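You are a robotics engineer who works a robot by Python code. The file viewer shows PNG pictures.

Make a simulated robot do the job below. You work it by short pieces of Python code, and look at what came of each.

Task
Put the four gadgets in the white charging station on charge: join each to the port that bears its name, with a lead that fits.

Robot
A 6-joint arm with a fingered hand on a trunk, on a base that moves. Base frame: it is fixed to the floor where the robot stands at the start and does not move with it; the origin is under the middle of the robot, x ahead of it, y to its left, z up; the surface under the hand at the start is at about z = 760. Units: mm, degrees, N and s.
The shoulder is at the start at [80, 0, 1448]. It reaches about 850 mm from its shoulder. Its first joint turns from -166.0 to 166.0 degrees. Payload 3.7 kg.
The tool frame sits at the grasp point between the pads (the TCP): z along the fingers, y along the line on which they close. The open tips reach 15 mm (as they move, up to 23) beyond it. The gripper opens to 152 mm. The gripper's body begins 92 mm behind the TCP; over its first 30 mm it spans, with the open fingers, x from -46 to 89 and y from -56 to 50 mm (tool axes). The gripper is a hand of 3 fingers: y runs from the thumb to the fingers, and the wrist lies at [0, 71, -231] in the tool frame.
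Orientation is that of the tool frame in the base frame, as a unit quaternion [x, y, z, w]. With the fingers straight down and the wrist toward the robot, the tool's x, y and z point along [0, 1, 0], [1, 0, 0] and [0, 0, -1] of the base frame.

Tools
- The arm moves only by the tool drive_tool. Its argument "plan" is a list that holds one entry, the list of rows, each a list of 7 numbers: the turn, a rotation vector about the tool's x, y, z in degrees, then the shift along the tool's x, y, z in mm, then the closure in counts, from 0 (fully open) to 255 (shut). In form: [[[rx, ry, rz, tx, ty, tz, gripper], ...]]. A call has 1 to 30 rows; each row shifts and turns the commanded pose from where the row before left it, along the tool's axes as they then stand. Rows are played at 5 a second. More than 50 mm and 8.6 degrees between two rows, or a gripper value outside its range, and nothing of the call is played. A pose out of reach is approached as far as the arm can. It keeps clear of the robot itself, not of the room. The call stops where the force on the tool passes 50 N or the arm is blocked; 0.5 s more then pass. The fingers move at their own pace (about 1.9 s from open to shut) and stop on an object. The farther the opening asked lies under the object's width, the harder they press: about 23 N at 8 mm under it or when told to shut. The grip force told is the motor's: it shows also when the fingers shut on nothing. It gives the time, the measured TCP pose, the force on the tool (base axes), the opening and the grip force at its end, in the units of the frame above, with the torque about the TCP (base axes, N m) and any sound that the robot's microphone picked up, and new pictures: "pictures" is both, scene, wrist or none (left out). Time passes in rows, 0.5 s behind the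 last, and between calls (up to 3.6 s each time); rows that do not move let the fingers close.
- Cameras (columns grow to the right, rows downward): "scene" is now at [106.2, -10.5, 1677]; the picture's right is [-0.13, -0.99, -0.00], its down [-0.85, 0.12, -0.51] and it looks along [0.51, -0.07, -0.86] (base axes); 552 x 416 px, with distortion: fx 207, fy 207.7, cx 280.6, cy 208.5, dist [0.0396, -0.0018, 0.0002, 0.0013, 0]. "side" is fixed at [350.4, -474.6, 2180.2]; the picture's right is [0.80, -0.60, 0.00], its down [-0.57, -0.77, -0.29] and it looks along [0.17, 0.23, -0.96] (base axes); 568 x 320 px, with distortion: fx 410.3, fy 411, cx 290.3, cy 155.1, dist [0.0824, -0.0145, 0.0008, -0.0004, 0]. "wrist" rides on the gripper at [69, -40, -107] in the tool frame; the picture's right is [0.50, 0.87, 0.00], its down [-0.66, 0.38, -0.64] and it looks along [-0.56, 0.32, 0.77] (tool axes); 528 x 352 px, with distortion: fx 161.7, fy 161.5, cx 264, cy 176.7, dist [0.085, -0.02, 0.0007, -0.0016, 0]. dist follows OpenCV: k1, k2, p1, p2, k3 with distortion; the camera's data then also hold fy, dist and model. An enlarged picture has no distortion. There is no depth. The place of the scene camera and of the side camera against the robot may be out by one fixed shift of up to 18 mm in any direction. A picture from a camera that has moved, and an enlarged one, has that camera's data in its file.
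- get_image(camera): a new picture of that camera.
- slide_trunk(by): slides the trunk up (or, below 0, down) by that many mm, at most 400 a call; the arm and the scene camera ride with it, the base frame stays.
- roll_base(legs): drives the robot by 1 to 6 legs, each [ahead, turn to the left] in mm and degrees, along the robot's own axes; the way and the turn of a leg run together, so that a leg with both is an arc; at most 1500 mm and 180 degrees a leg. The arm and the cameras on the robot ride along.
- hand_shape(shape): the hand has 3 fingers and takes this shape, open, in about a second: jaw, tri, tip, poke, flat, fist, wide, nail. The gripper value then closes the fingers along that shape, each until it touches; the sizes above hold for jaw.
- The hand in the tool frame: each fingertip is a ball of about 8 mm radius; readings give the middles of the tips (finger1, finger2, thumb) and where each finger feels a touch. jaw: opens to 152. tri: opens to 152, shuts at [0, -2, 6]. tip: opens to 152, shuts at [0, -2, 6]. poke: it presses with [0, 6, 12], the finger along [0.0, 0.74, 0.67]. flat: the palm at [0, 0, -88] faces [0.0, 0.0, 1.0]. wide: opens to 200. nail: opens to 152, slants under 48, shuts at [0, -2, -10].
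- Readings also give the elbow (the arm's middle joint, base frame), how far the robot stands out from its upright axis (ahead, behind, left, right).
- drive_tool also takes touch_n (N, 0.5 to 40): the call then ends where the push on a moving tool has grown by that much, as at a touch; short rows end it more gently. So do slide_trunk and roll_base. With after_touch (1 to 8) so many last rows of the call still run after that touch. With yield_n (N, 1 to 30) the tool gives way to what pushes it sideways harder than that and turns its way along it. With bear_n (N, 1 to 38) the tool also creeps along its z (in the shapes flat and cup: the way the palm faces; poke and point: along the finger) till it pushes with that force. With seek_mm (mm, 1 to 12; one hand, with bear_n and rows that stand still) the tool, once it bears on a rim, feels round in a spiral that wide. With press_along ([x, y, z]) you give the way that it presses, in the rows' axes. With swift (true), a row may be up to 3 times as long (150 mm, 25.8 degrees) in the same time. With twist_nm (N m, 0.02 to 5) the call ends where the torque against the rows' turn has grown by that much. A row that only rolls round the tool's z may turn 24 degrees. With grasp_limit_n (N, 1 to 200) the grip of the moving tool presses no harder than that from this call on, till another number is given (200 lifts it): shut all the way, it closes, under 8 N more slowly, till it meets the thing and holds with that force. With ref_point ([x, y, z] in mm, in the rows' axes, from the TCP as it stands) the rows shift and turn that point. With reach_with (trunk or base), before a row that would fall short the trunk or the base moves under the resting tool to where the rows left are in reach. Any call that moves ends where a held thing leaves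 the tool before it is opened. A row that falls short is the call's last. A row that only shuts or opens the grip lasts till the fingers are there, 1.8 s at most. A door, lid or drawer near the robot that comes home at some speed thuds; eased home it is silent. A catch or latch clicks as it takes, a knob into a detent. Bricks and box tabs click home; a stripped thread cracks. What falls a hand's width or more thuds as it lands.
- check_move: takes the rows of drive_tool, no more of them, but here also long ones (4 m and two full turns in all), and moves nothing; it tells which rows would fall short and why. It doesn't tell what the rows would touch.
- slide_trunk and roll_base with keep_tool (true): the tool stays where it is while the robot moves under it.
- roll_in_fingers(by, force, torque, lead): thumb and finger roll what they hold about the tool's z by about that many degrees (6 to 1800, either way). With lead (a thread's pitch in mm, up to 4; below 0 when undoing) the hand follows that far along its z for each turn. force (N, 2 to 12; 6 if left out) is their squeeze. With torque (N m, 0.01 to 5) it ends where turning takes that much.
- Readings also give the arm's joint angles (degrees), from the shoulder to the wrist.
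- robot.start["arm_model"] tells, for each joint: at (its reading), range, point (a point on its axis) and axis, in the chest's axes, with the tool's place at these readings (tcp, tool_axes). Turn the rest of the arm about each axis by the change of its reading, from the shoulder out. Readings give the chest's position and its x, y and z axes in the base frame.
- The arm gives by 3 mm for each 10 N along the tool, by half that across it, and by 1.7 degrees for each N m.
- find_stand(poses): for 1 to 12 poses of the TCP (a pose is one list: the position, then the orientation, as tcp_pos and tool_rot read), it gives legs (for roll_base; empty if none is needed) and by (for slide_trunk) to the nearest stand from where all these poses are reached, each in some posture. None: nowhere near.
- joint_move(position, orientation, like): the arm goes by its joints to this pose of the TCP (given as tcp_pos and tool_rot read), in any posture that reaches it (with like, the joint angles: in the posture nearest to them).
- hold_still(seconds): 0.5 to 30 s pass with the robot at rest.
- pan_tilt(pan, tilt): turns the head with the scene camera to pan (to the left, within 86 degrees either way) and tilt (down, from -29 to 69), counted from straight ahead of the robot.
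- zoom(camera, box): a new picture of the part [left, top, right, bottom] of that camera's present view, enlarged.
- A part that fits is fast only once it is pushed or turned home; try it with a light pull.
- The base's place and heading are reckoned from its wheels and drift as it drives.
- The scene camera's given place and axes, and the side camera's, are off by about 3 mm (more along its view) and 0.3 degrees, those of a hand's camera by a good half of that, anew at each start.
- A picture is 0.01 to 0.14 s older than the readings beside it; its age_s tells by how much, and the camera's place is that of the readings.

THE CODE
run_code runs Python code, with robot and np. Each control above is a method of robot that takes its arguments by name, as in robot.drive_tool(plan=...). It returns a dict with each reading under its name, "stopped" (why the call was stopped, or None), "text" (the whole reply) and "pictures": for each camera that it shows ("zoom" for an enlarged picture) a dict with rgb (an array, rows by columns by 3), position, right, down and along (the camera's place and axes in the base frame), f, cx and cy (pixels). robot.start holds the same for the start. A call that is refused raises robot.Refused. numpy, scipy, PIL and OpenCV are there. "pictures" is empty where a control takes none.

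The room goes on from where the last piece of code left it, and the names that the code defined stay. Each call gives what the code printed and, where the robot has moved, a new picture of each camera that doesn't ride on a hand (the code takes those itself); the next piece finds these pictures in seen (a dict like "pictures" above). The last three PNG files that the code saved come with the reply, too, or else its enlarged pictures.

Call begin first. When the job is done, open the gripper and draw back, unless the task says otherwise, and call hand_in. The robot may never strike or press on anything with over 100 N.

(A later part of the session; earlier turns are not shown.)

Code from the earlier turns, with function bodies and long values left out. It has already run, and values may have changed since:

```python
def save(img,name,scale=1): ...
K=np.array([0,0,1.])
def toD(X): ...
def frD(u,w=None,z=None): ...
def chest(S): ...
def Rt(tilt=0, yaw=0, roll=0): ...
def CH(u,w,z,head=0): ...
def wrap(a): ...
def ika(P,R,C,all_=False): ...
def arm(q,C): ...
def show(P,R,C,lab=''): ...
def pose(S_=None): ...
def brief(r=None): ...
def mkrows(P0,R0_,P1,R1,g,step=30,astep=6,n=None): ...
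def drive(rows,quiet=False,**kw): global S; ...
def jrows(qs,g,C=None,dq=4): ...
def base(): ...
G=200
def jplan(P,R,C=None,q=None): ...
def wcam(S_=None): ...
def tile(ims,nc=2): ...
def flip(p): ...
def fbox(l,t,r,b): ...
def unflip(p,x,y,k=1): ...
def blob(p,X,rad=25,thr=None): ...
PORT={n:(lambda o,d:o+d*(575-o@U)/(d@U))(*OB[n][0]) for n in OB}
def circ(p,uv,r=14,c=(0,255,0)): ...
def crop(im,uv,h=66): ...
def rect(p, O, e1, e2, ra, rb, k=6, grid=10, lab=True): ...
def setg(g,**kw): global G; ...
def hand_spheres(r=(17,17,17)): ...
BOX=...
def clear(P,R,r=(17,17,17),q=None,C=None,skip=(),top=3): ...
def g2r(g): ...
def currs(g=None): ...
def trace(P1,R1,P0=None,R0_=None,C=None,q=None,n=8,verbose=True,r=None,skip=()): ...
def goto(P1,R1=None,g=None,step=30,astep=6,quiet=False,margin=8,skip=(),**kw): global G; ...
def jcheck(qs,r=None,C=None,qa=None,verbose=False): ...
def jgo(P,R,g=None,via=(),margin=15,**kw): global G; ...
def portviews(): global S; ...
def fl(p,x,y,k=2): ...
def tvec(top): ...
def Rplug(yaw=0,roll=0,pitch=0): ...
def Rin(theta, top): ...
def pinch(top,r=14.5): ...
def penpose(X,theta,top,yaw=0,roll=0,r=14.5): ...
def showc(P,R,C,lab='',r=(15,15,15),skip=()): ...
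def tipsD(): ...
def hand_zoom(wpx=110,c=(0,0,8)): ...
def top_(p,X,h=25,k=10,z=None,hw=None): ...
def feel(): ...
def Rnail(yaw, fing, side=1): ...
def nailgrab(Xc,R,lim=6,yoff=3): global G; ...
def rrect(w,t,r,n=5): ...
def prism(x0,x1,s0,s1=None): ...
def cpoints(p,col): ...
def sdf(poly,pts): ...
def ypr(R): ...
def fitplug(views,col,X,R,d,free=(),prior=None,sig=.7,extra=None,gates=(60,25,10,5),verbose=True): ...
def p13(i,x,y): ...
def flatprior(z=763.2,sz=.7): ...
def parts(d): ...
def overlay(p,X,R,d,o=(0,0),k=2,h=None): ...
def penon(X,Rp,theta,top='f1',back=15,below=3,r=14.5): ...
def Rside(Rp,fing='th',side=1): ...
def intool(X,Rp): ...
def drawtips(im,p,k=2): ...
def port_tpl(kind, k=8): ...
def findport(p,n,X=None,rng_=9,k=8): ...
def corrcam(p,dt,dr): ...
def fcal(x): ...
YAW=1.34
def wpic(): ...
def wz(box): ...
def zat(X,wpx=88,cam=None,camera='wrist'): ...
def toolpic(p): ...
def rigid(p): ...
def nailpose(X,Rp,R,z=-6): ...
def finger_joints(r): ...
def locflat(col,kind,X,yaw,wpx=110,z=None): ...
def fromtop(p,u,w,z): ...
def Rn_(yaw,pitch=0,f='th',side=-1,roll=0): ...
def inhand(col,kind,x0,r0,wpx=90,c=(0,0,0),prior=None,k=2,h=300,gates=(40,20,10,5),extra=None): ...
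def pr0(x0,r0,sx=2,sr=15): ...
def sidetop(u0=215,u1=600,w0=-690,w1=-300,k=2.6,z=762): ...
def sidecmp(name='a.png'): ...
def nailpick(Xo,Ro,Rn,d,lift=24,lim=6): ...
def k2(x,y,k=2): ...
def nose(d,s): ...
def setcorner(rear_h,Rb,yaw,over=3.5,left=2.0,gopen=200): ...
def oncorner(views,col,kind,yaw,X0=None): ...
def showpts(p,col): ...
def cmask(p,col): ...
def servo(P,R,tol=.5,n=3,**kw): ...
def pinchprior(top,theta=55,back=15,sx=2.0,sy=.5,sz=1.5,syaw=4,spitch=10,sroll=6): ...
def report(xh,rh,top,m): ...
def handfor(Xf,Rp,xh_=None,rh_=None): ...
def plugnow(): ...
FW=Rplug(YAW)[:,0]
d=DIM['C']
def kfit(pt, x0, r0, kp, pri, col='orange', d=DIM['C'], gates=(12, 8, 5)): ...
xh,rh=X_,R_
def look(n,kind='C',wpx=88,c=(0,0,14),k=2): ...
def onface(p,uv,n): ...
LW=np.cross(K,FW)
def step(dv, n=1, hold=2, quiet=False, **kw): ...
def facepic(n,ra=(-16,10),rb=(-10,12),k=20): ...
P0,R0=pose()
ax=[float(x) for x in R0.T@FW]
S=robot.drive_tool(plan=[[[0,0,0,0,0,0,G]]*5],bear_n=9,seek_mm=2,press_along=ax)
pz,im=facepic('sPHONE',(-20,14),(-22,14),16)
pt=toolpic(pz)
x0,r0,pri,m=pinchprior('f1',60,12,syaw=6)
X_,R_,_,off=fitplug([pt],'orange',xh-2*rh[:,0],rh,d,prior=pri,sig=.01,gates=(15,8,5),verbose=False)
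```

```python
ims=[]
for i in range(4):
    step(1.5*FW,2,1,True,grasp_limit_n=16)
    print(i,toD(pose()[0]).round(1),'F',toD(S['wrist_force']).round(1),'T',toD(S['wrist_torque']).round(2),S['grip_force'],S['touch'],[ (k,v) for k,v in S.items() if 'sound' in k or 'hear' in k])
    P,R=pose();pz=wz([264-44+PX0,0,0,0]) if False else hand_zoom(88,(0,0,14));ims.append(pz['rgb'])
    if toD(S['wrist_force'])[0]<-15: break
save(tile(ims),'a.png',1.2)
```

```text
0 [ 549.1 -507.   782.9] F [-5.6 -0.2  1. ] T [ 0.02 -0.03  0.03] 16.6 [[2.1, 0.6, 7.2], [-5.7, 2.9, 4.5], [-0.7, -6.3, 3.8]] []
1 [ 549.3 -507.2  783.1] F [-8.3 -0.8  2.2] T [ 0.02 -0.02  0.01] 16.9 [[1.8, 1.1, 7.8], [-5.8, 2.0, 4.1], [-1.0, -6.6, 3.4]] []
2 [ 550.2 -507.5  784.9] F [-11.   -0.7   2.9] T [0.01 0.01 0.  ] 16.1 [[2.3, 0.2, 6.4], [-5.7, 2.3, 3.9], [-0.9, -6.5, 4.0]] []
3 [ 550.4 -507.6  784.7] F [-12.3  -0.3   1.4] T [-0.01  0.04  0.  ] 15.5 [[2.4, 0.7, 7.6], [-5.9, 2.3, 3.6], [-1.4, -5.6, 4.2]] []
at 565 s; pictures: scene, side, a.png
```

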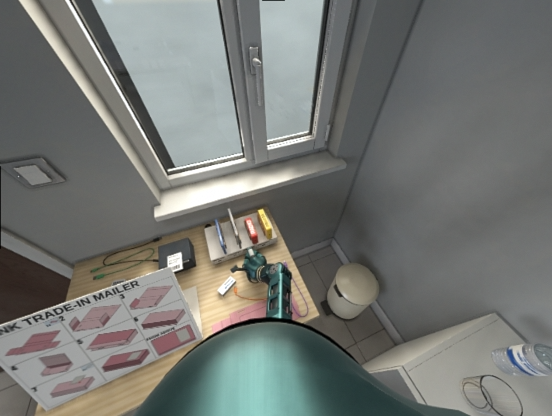

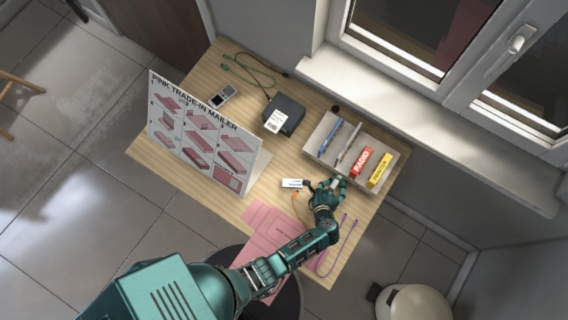

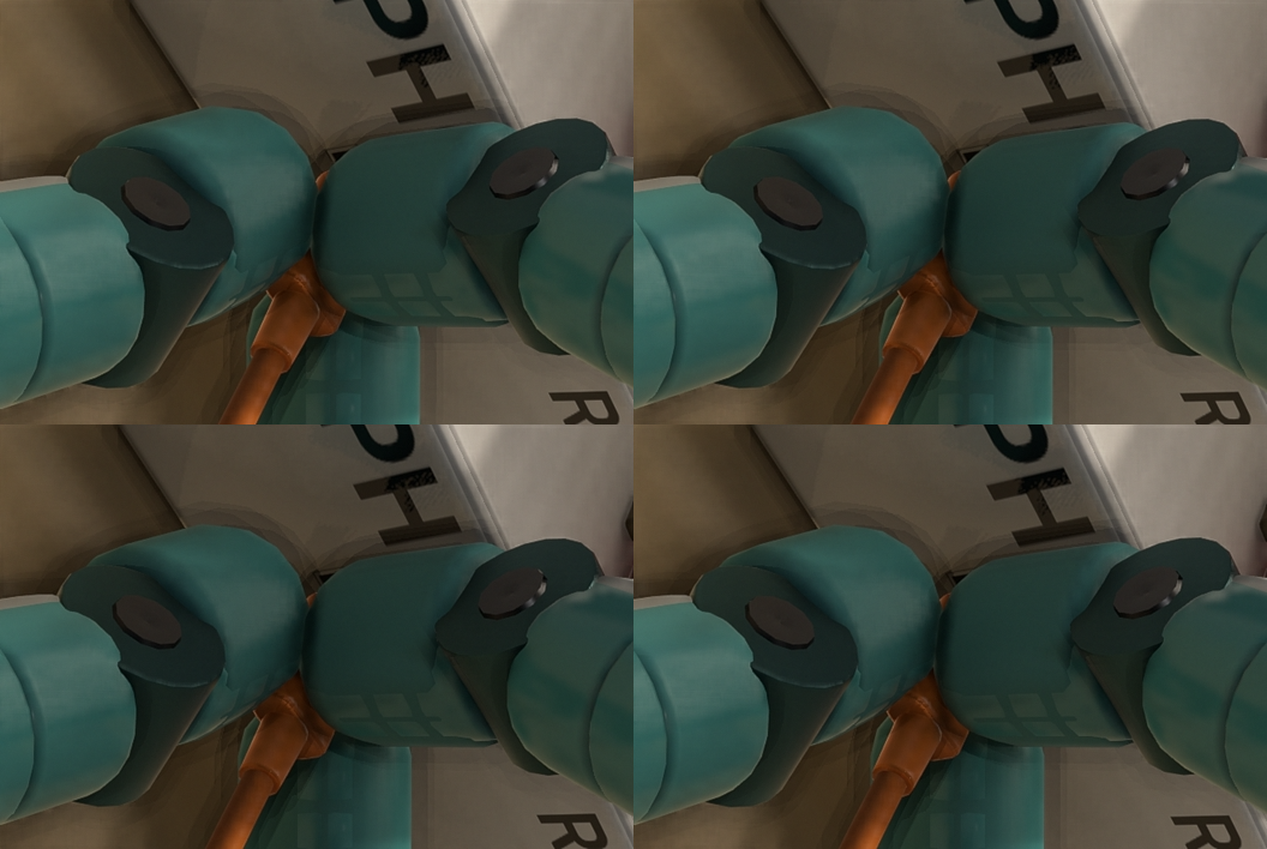

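```python
def wiggle(F,amp=1.0,cycles=1,first=None,**kw):
    P0,R0=pose();ax=[float(x) for x in R0.T@FW]
    pts=[np.zeros(3)] 
    if first is not None: pts=[np.zeros(3),np.array(first,float)]
    c=pts[-1]
    for _ in range(cycles): pts+=[c+amp*K,c+amp*K,c,c-amp*K,c-amp*K,c,c+amp*LW,c+amp*LW,c,c-amp*LW,c-amp*LW,c]
    rows=[[0,0,0,*map(float,R0.T@(b-a)),G] for a,b in zip(pts,pts[1:])]+[[0,0,0,0,0,0,G]]*3
    drive(rows,bear_n=F,press_along=ax,**kw);print('moved',Rplug(YAW).T@(pose()[0]-P0))
wiggle(15,1.0,1,first=.6*K);feel()
pz,im=facepic('sPHONE',(-20,14),(-22,14),16);pt=toolpic(pz)
x0,r0,pri,m=pinchprior('f1',60,12,syaw=6)
X_,R_,_,off=fitplug([pt],'orange',X_,R_,d,prior=pri,sig=.01,gates=(15,8,5),verbose=False)
report(X_,R_,'f1',m);print(X_)
save(overlay(pt,X_,R_,d,(0,0),2),'a.png');save(im,'b.png')
```

```text
t569 stop: None | D [ 552.2 -507.1  784.3] F [-13.8  -1.6   1.6] T [-0.01  0.04  0.02] grip 12.1 16.0 q [ 11.   8.   0.  64.  54. -62.  -8.]
    {'mean force': [-13.98, -6.26, 1.96], 'touch': [[2.2, -0.1, 5.9], [-5.4, 2.0, 3.6], [0.1, -6.2, 4.4]], "joints allow a turn about the tool's z of": [120.0, -200.0], 'stops so far': '2, the hardest at 54 N'}
moved [ 1.8   0.47 -0.4 ]
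tips [[5.6, 3.0, 2.3], [-10.3, 6.0, 4.1], [0.6, -11.4, 5.2]] touch [[2.2, -0.1, 5.9], [-5.4, 2.0, 3.6], [0.1, -6.2, 4.4]]
  tipsD [[557.0, -506.5, 789.0], [553.7, -517.6, 777.6], [554.2, -497.1, 777.0]]  touchD [[558.2, -505.6, 783.4], [554.0, -511.6, 779.6], [554.6, -501.7, 779.5]]
cam own - rigid [ 0.97 -0.86  1.29]
in hand: theta 68.4 yaw -0.6 roll 2.9 pinch in plug frame [-11.66   0.2   -2.09] top tip [-9.48  1.14  9.81]
[ 0.32  0.78 14.73]
at 569 s; pictures: scene, side, a.png, b.png
```

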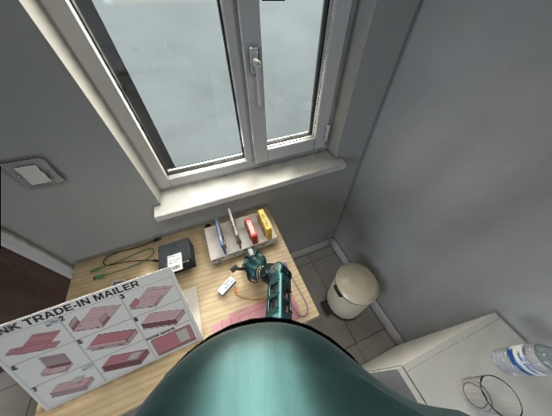

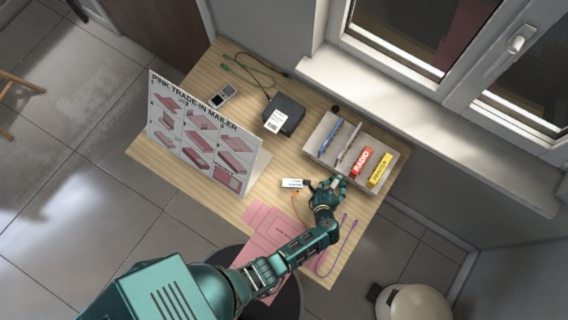

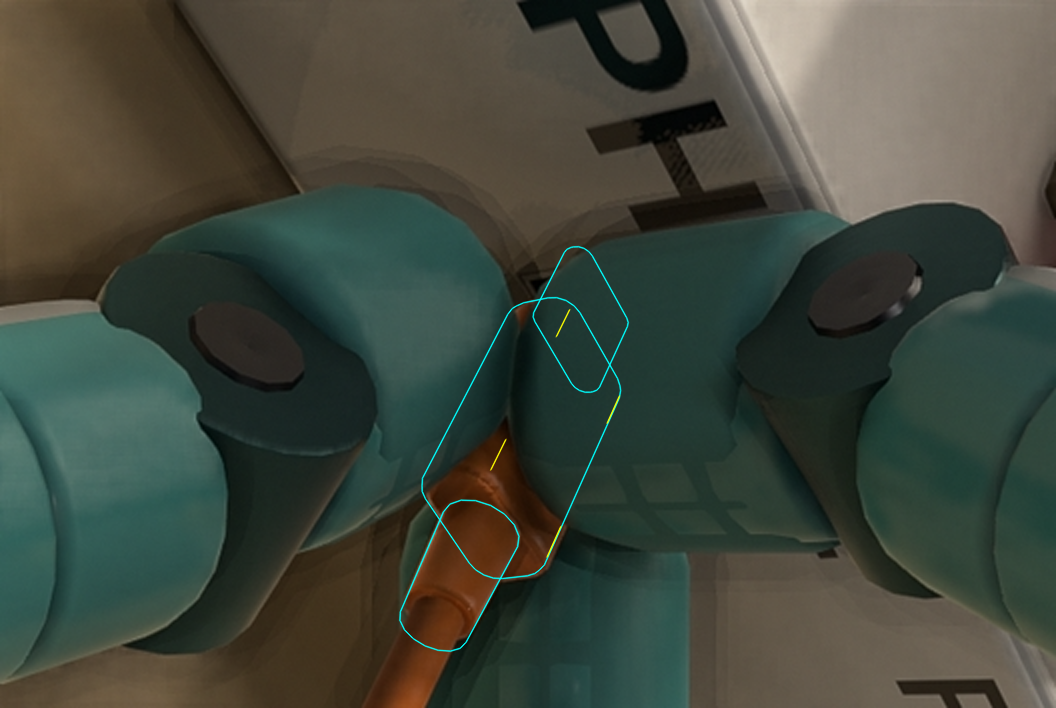

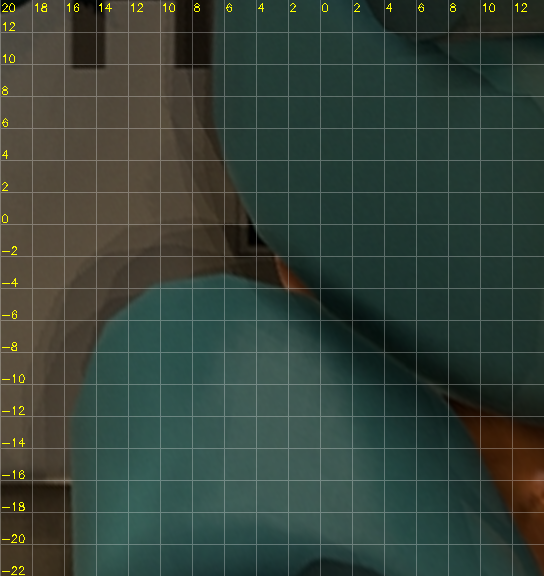

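```python
for i in range(6):
    Fm=toD(S['mean force'] if 'mean force' in S else S['wrist_force'])
    F=toD(S['wrist_force'])
    if F[0]>-2.0: break
    step(-FW*min(3,-F[0]*.4),2,3)
feel()
setg(222,grasp_limit_n=200);drive([[0,0,0,0,0,0,G]]*3);feel()
pz,im=facepic('sPHONE',(-20,14),(-22,14),16);save(pz['rgb'],'a.png',2);save(im,'b.png')
```

```text
t571 stop: None | D [ 552.  -507.   784.2] F [-9.7 -0.8  2.5] T [-0.05  0.02  0.04] grip 12.2 16.1 q [ 11.   7.   0.  64.  54. -62.  -8.]
    {'mean force': [-9.67, -4.45, 1.28], 'touch': [[1.9, 0.7, 5.2], [-6.6, 2.2, 4.2], [-0.4, -5.8, 3.8]], "joints allow a turn about the tool's z of": [120.0, -200.0], 'stops so far': '2, the hardest at 54 N'}
t572 stop: None | D [ 550.5 -507.9  784.4] F [-4.4  1.2  0.4] T [ 0.01  0.02 -0.01] grip 11.3 16.0 q [ 11.   7.   0.  65.  54. -62.  -8.]
    {'mean force': [-5.0, -0.82, 0.54], 'touch': [[1.8, 1.9, 4.6], [-4.8, 2.1, 3.7], [0.5, -6.7, 4.9]], "joints allow a turn about the tool's z of": [120.0, -200.0], 'stops so far': '2, the hardest at 54 N'}
t574 stop: None | D [ 550.3 -508.1  784.6] F [-2.   0.7 -0.7] T [ 0.02 -0.01 -0.01] grip 11.6 16.0 q [ 11.   7.   0.  65.  54. -62.  -8.]
    {'mean force': [-2.58, -0.32, -0.19], 'touch': [[0.3, 0.5, 5.1], [-6.1, 1.4, 4.5], [-0.1, -6.0, 3.6]], "joints allow a turn about the tool's z of": [120.0, -200.0], 'stops so far': '2, the hardest at 54 N'}
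tips [[5.8, 3.5, 2.7], [-9.4, 6.3, 5.2], [0.6, -11.4, 5.2]] touch [[0.3, 0.5, 5.1], [-6.1, 1.4, 4.5], [-0.1, -6.0, 3.6]]
  tipsD [[555.6, -507.8, 789.6], [553.3, -518.4, 778.3], [552.4, -498.1, 777.3]]  touchD [[555.1, -508.2, 782.9], [552.6, -512.5, 778.7], [552.0, -503.0, 780.1]]
t576 stop: None | D [ 549.8 -508.3  783.9] F [-3.2  0.6 -1.4] T [ 0.   -0.02  0.01] grip 19.2 0.1 q [ 11.   7.   0.  65.  54. -62.  -8.]
    {'mean force': [-2.5, -1.18, -0.79], 'touch': [[16.3, 10.0, 12.0], None, None], "joints allow a turn about the tool's z of": [120.0, -200.0], 'stops so far': '2, the hardest at 54 N'}
tips [[13.9, 8.0, 5.4], [-14.2, 9.2, 5.5], [0.1, -17.8, 5.7]] touch [[16.3, 10.0, 12.0], None, None]
  tipsD [[561.5, -507.3, 796.1], [552.1, -523.7, 775.2], [550.5, -493.2, 772.9]]  touchD [[568.8, -507.5, 796.0], None, None]
cam own - rigid [ 2.07 -0.28  1.54]
at 576 s; pictures: scene, side, a.png, b.png
```

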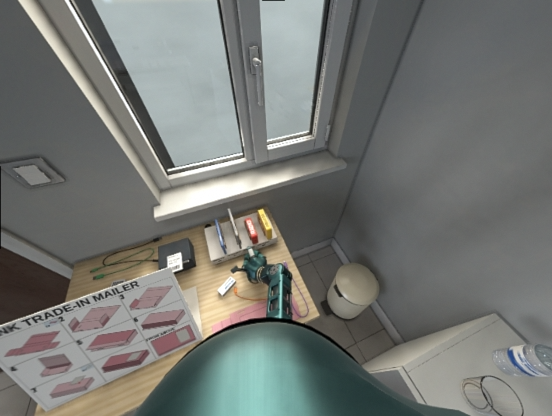

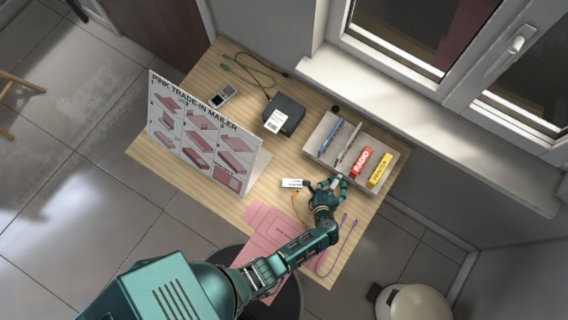

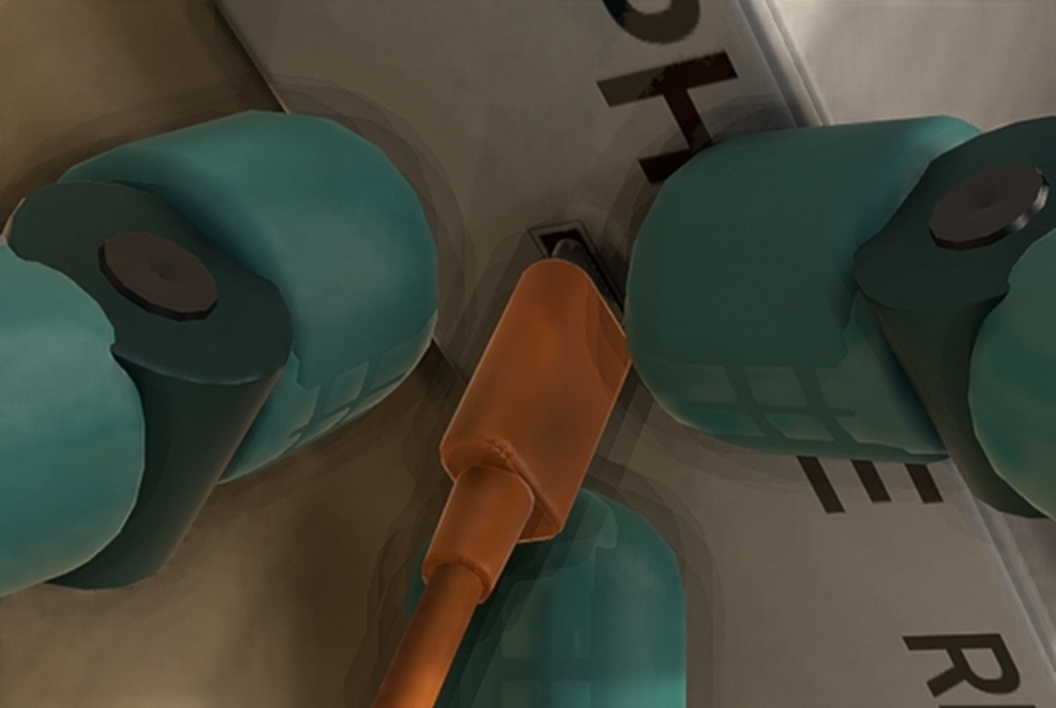

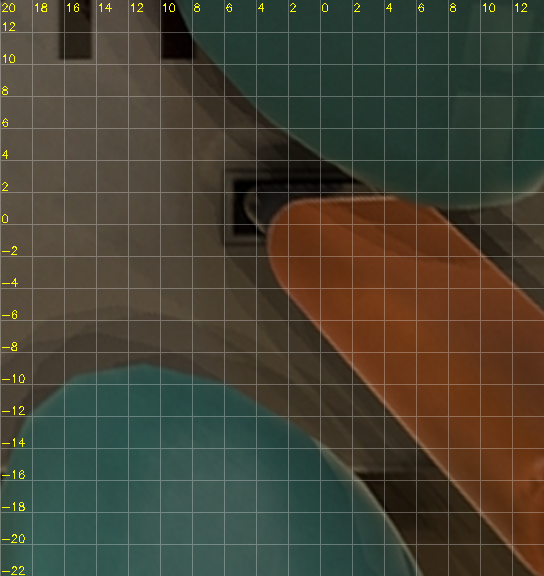

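```python
step(-5.5*FW+.5*K,3,2)
setg(250,grasp_limit_n=22);drive([[0,0,0,0,0,0,G]]*3);feel()
ims=[hand_zoom(88,(0,0,14))['rgb']]
P0,R0=pose();ax=[float(x) for x in R0.T@FW]
for F in (12,17,22):
    drive([[0,0,0,0,0,0,G]]*8,bear_n=F,press_along=ax);print(F,'moved',Rplug(YAW).T@(pose()[0]-P0));ims.append(hand_zoom(88,(0,0,14))['rgb'])
save(tile(ims),'a.png',1.2)
```

```text
t578 stop: None | D [ 546.5 -508.2  784.3] F [-1.7  0.7 -0.6] T [-0.02 -0.05  0.03] grip 19.9 0.1 q [ 12.   6.   0.  66.  54. -63.  -8.]
    {'mean force': [-1.67, -0.47, -0.63], 'touch': [[14.4, 13.8, 16.6], None, None], "joints allow a turn about the tool's z of": [120.0, -200.0], 'stops so far': '2, the hardest at 54 N'}
t580 stop: None | D [ 546.6 -508.3  784.1] F [ 0.8 -0.4  0.6] T [-0.04  0.01  0.01] grip 9.1 12.0 q [ 12.   6.   0.  66.  54. -63.  -8.]
    {'mean force': [0.4, -0.09, 0.15], 'touch': [[2.9, 1.6, 5.1], [-3.8, 2.3, 3.7], [1.3, -5.9, 3.5]], "joints allow a turn about the tool's z of": [120.0, -200.0], 'stops so far': '2, the hardest at 54 N'}
tips [[7.0, 4.7, 2.9], [-9.5, 5.0, 5.1], [0.5, -10.9, 5.2]] touch [[2.9, 1.6, 5.1], [-3.8, 2.3, 3.7], [1.3, -5.9, 3.5]]
  tipsD [[552.8, -508.4, 790.5], [549.2, -517.6, 777.1], [548.8, -498.8, 777.0]]  touchD [[552.6, -508.0, 784.9], [549.2, -512.2, 780.7], [548.8, -502.6, 780.7]]
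t582 stop: None | D [ 547.8 -506.9  786.1] F [-11.1  -0.3   2.2] T [ 0.    0.   -0.01] grip 11.0 21.9 q [ 11.   7.   0.  65.  54. -63.  -8.]
    {'mean force': [-9.02, -4.34, 1.48], 'touch': [[2.8, 0.3, 5.2], [-3.1, 3.1, 3.6], [1.3, -6.2, 4.0]], "joints allow a turn about the tool's z of": [120.0, -200.0], 'stops so far': '2, the hardest at 54 N'}
12 moved [1.18 1.36 2.  ]
t584 stop: None | D [ 549.2 -506.6  785.2] F [-17.4  -1.2   0.7] T [ 0.03 -0.04 -0.01] grip 11.1 21.3 q [ 11.   7.   0.  65.  54. -63.  -8.]
    {'mean force': [-14.47, -6.63, 1.64], 'touch': [[2.2, 1.1, 5.9], [-3.7, 3.5, 4.4], [1.0, -5.8, 2.7]], "joints allow a turn about the tool's z of": [120.0, -200.0], 'stops so far': '2, the hardest at 54 N'}
17 moved [2.6  1.66 1.1 ]
t586 stop: None | D [ 549.6 -506.5  785.3] F [-21.8  -1.9   3. ] T [ 0.   -0.04 -0.02] grip 11.5 22.2 q [ 11.   8.   0.  64.  54. -62.  -8.]
    {'mean force': [-19.25, -8.8, 2.77], 'touch': [[4.4, 0.8, 6.1], [-4.5, 3.0, 3.3], [0.8, -6.0, 4.0]], "joints allow a turn about the tool's z of": [120.0, -200.0], 'stops so far': '2, the hardest at 54 N'}
22 moved [3.04 1.7  1.2 ]
at 586 s; pictures: scene, side, a.png
```

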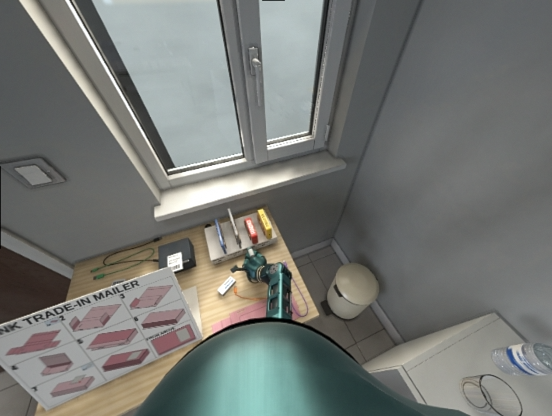

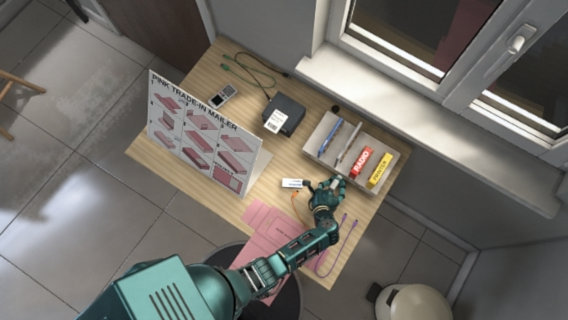

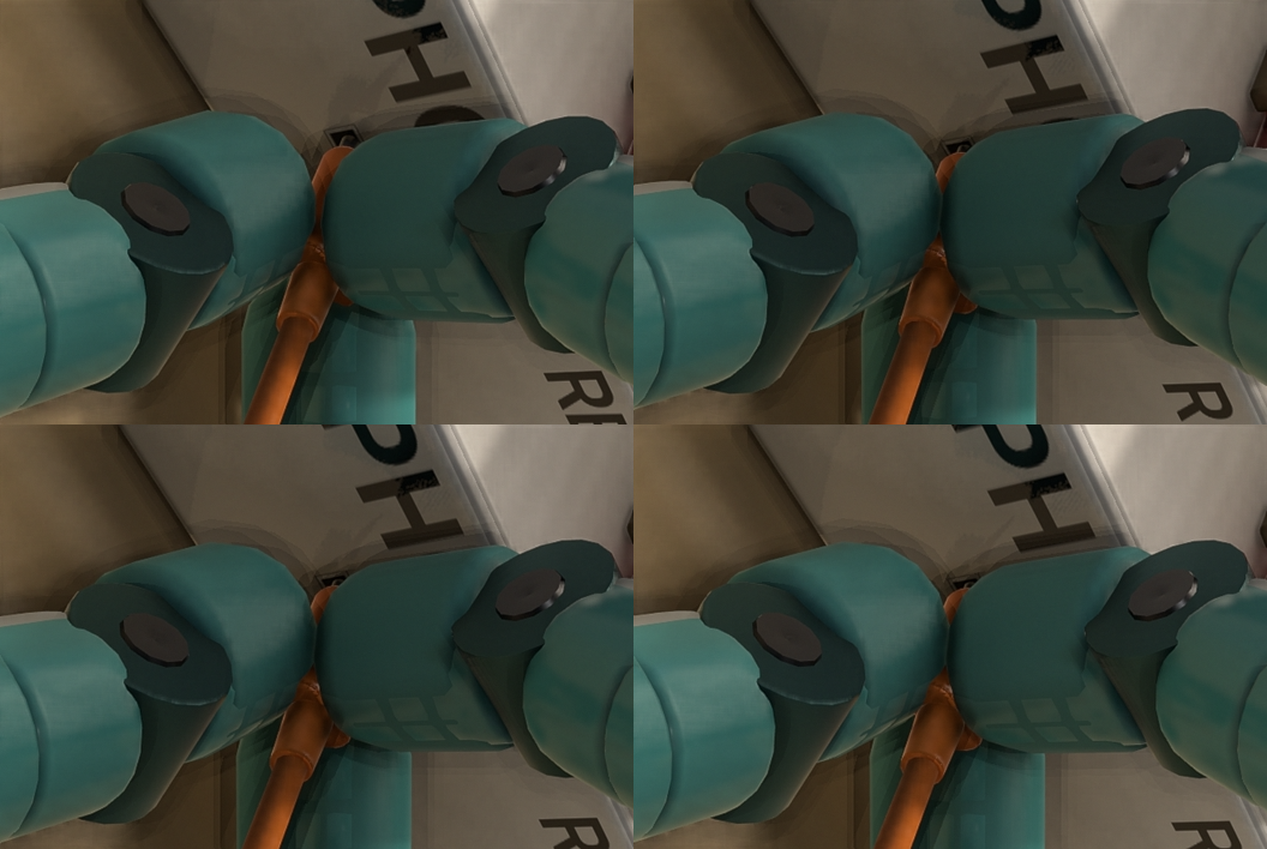

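```python
def unload(lim=1.5):
    for i in range(7):
        F=toD(S['wrist_force'])
        if F[0]>-lim: break
        step(-FW*min(5,-F[0]*.45),2,3,True)
    print('F',toD(S['wrist_force']))
unload()
P,R=pose();G=222
drive([[0,0,0,0,0,0,G],[0,0,0,*map(float,R.T@(-1.5*FW)),G],[0,0,0,*map(float,R.T@(-1.5*FW)),G]]+[[0,0,0,0,0,0,G]]*3,grasp_limit_n=200);feel()
pz,im=facepic('sPHONE',(-14,14),(-12,8),24);save(pz['rgb'],'a.png',2);save(im,'b.png')
```

```text
F [-0.72  0.37  0.3 ]
t593 stop: None | D [ 544.9 -507.2  785.9] F [0.3 0.3 0.8] T [0.   0.   0.01] grip 20.3 0.1 q [ 12.   6.   0.  67.  54. -63.  -8.]
    {'mean force': [-0.26, -0.15, -0.06], "joints allow a turn about the tool's z of": [120.0, -200.0], 'stops so far': '2, the hardest at 54 N'}
tips [[15.0, 9.1, 5.7], [-14.7, 8.3, 6.4], [0.0, -17.7, 6.7]] touch None
  tipsD [[557.5, -506.5, 799.3], [547.6, -522.1, 776.0], [546.5, -492.3, 774.4]]  touchD []
cam own - rigid [ 1.03 -1.1   1.15]
at 593 s; pictures: scene, side, a.png, b.png
```

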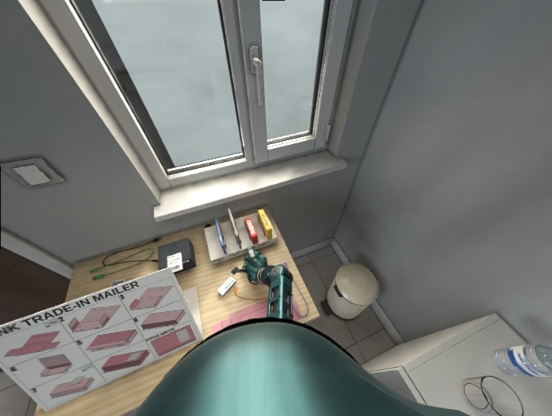

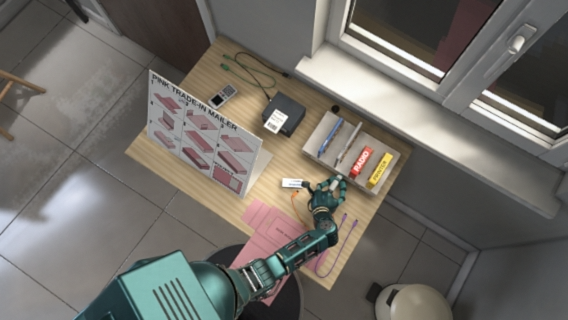

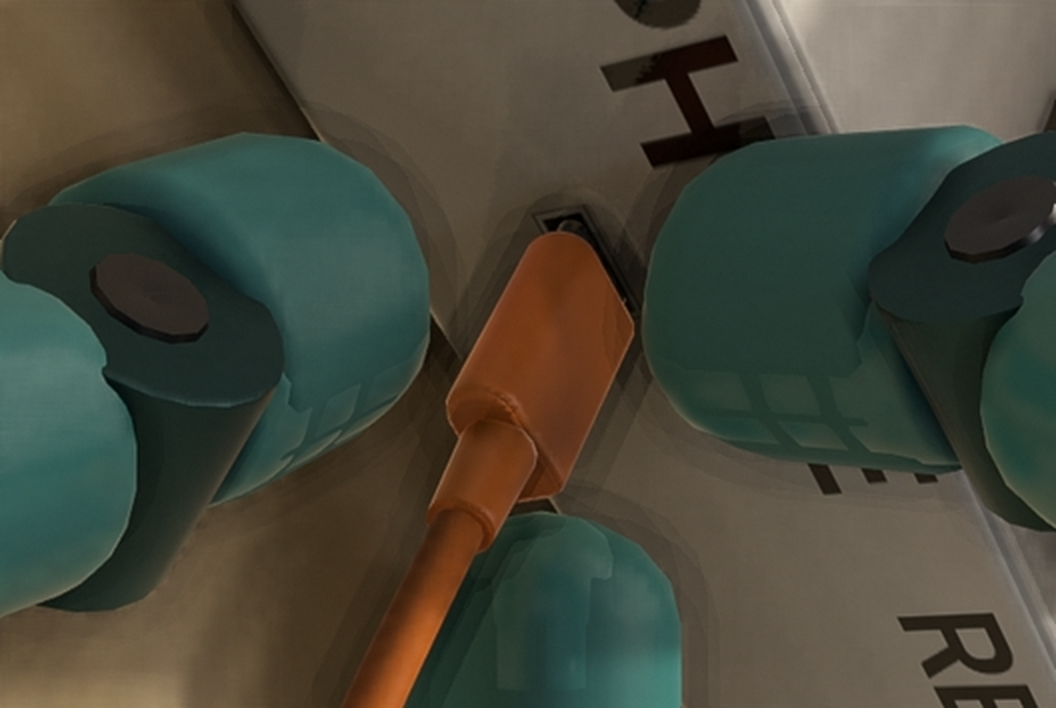

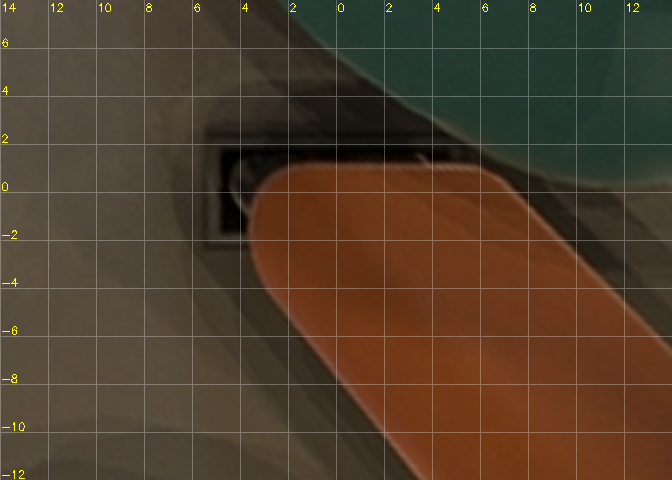

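```python
step(-3.5*FW-.8*K,2,2)
setg(255,grasp_limit_n=25);drive([[0,0,0,0,0,0,G]]*5);feel()
def portzoom(n,wpx=44): return zat(PORT[n]-3*FW,wpx)
ims=[hand_zoom(88,(0,0,14))['rgb']]
P0,R0=pose();ax=[float(x) for x in R0.T@FW]
for F in (12,20,28):
    drive([[0,0,0,0,0,0,G]]*10,bear_n=F,press_along=ax);print(F,'moved',Rplug(YAW).T@(pose()[0]-P0));ims.append(hand_zoom(88,(0,0,14))['rgb'])
save(tile(ims),'a.png',1.2)
```

```text
t594 stop: None | D [ 541.  -508.6  785.2] F [0.1 0.1 0. ] T [ 0.02 -0.01 -0.01] grip 20.3 0.1 q [ 12.   5.   0.  67.  54. -63.  -8.]
    {'mean force': [0.04, -0.03, -0.03], "joints allow a turn about the tool's z of": [120.0, -200.0], 'stops so far': '2, the hardest at 54 N'}
t597 stop: None | D [ 540.1 -508.5  785.3] F [-2.5  1.4  0. ] T [-0.02  0.03  0.  ] grip 4.3 23.3 q [ 12.   5.   0.  68.  54. -63.  -8.]
    {'mean force': [-2.27, -0.49, -0.07], 'touch': [[2.5, 2.1, 7.5], [-2.5, 3.2, 6.3], [1.0, -2.7, 7.1]], "joints allow a turn about the tool's z of": [120.0, -200.0], 'stops so far': '2, the hardest at 54 N'}
tips [[9.2, 3.9, 5.7], [-7.0, 3.7, 4.1], [0.7, -7.2, 5.0]] touch [[2.5, 2.1, 7.5], [-2.5, 3.2, 6.3], [1.0, -2.7, 7.1]]
  tipsD [[549.5, -506.6, 791.8], [542.3, -515.3, 780.0], [543.1, -501.9, 780.2]]  touchD [[548.3, -508.7, 785.0], [545.8, -512.4, 782.3], [546.2, -505.5, 781.7]]
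t599 stop: None | D [ 540.6 -508.1  784.7] F [-11.1  -1.2   1.6] T [ 0.03  0.02 -0.03] grip 4.5 22.9 q [ 12.   6.   0.  67.  54. -63.  -8.]
    {'mean force': [-9.82, -4.0, 1.29], 'touch': [[5.0, 1.4, 8.2], [-2.7, 3.5, 6.3], [1.1, -4.3, 7.6]], "joints allow a turn about the tool's z of": [120.0, -200.0], 'stops so far': '2, the hardest at 54 N'}
12 moved [ 0.46  0.35 -0.6 ]
t601 stop: None | D [ 543.  -506.5  782.5] F [-19.3  -0.4   1.6] T [-0.03 -0.01  0.01] grip 4.8 22.7 q [ 12.   6.   0.  66.  54. -63.  -8.]
    {'mean force': [-16.02, -6.78, 1.55], 'touch': [[4.3, 1.5, 8.1], [-2.9, 3.1, 5.5], [1.4, -4.1, 7.0]], "joints allow a turn about the tool's z of": [120.0, -200.0], 'heard': 'snap', 'stops so far': '2, the hardest at 54 N'}
20 moved [ 2.89  1.87 -2.8 ]
t604 stop: None | D [ 553.7 -506.9  785.2] F [-18.7   0.1   6.6] T [ 0.01 -0.03  0.03] grip 6.6 16.0 q [ 11.   8.   0.  64.  54. -62.  -8.]
    {'mean force': [-21.74, -9.32, 3.03], 'touch': [[1.0, 0.4, 8.7], [-7.2, 2.0, 4.9], [-2.2, -6.7, 6.4]], "joints allow a turn about the tool's z of": [120.0, -200.0], 'stops so far': '2, the hardest at 54 N'}
28 moved [13.63  1.26 -0.1 ]
at 604 s; pictures: scene, side, a.png
```

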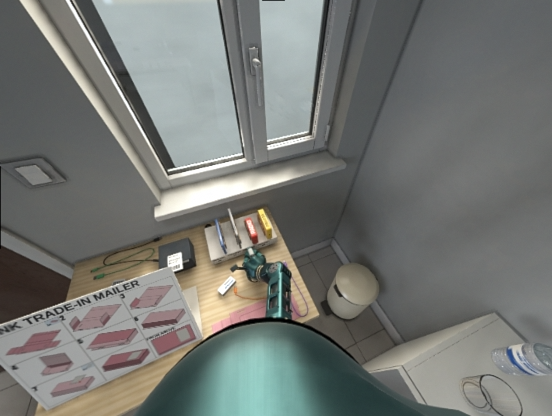

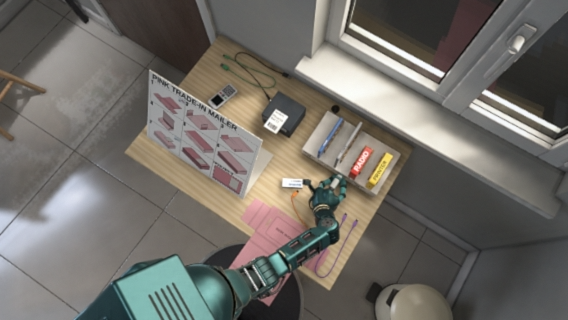

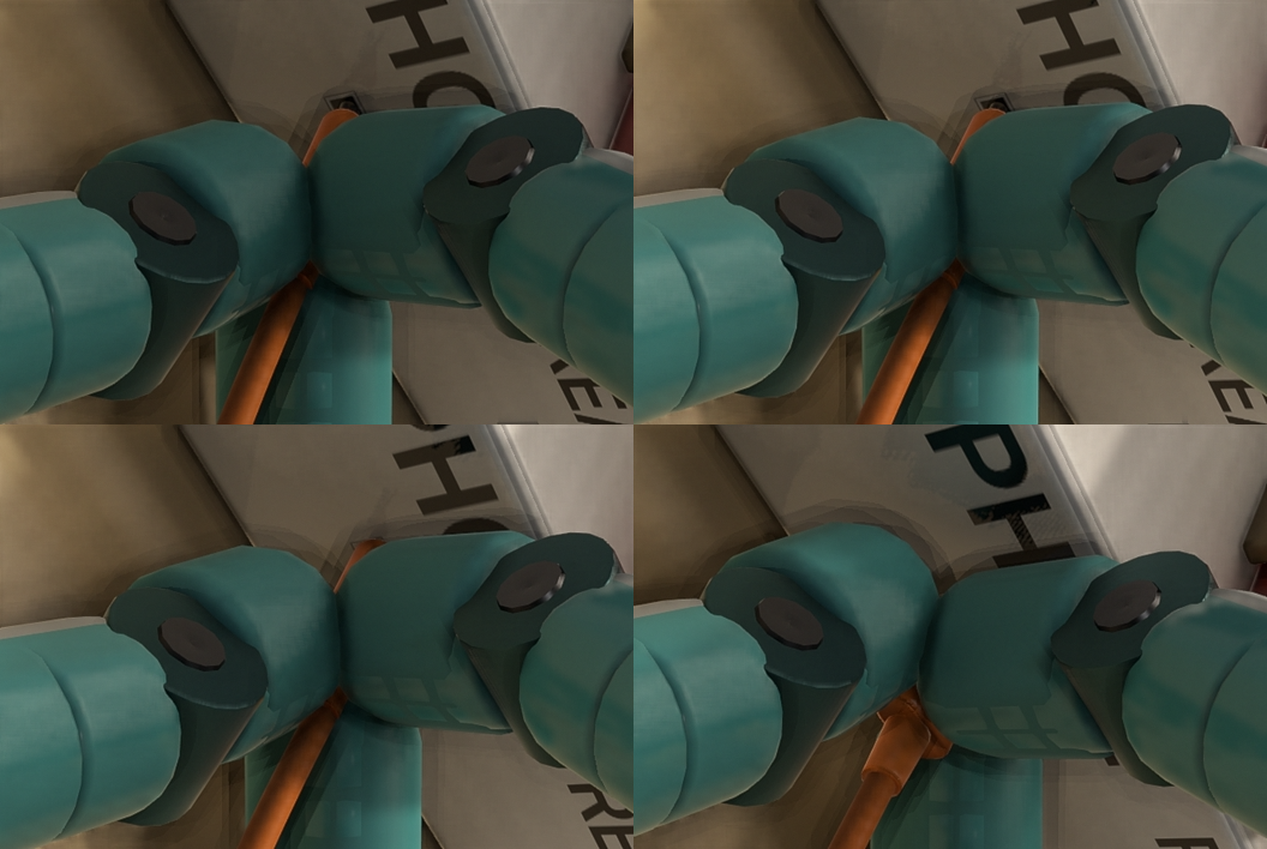

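```python
unload(3)
P,R=pose();G=222
drive([[0,0,0,0,0,0,236],[0,0,0,*map(float,R.T@(-2*FW)),230],[0,0,0,*map(float,R.T@(-3*FW)),G],[0,0,0,*map(float,R.T@(-4*FW)),G]]+[[0,0,0,0,0,0,G]]*3,grasp_limit_n=200);feel()
pz,im=facepic('sPHONE',(-14,14),(-12,8),24);save(pz['rgb'],'a.png',2);save(im,'b.png')
```

```text
F [1.1  3.54 2.7 ]
t610 stop: None | D [ 543.5 -508.1  784.1] F [-0.1  0.1  0.3] T [ 0.    0.03 -0.01] grip 18.6 0.0 q [ 12.   6.   0.  67.  54. -63.  -8.]
    {'mean force': [-0.26, -0.05, -0.05], "joints allow a turn about the tool's z of": [120.0, -200.0], 'stops so far': '2, the hardest at 54 N'}
tips [[14.8, 9.7, 5.8], [-16.3, 8.7, 6.5], [0.1, -17.8, 5.6]] touch None
  tipsD [[556.3, -508.0, 797.6], [545.8, -524.1, 773.1], [544.1, -493.0, 773.1]]  touchD []
cam own - rigid [-0.53 -0.89  0.91]
at 610 s; pictures: scene, side, a.png, b.png
```

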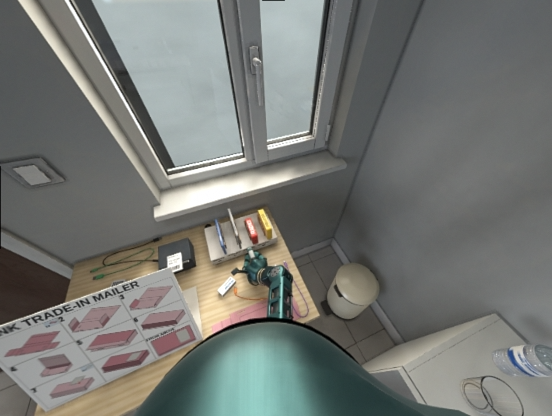

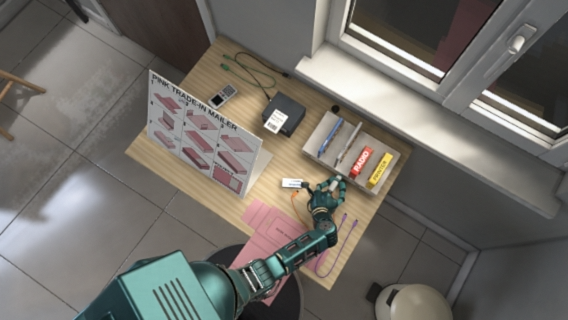

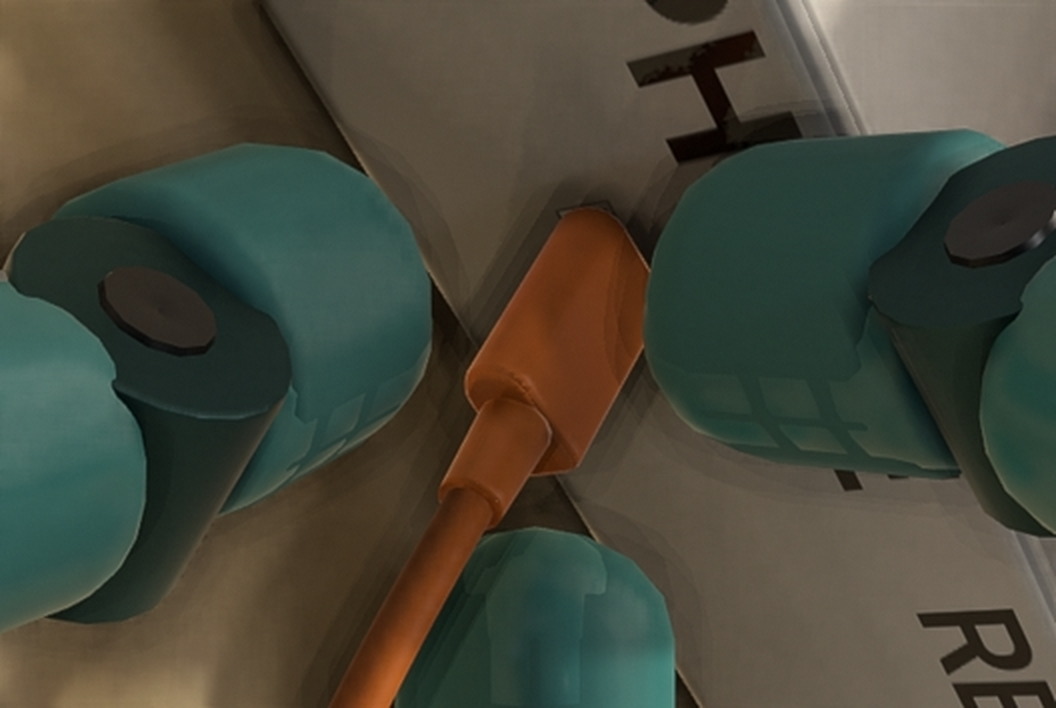

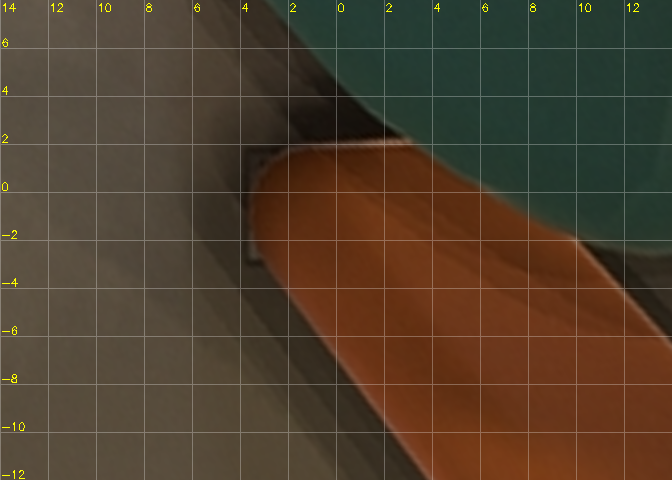

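```python
P,R=pose();G=215
goto(P-12*FW+4*K,R,margin=-1,step=4,quiet=True,touch_n=6)
P,R=pose();goto(P-25*FW+35*K,R,step=10,quiet=True,touch_n=6)
BOX['o1']=([538,-514,775],[570,-502,784])
P1,R1=penpose(frD(480,-560,900),45,'f1',0,r=22)
goto(P1,R1)
save(sidetop(),'a.png');save(wpic()['rgb'],'b.png',2)
```

```text
t614 stop: None | D [ 485.8 -560.5  912.6] F [-0.6  0.6  1. ] T [-0.01  0.01  0.01] grip 23.6 0.0 q [  20.    6.    0.  107.   42. -109.   30.]
    {"joints allow a turn about the tool's z of": [130.0, -200.0], 'stops so far': '2, the hardest at 54 N'}
at 614 s; pictures: scene, side, a.png, b.png
```

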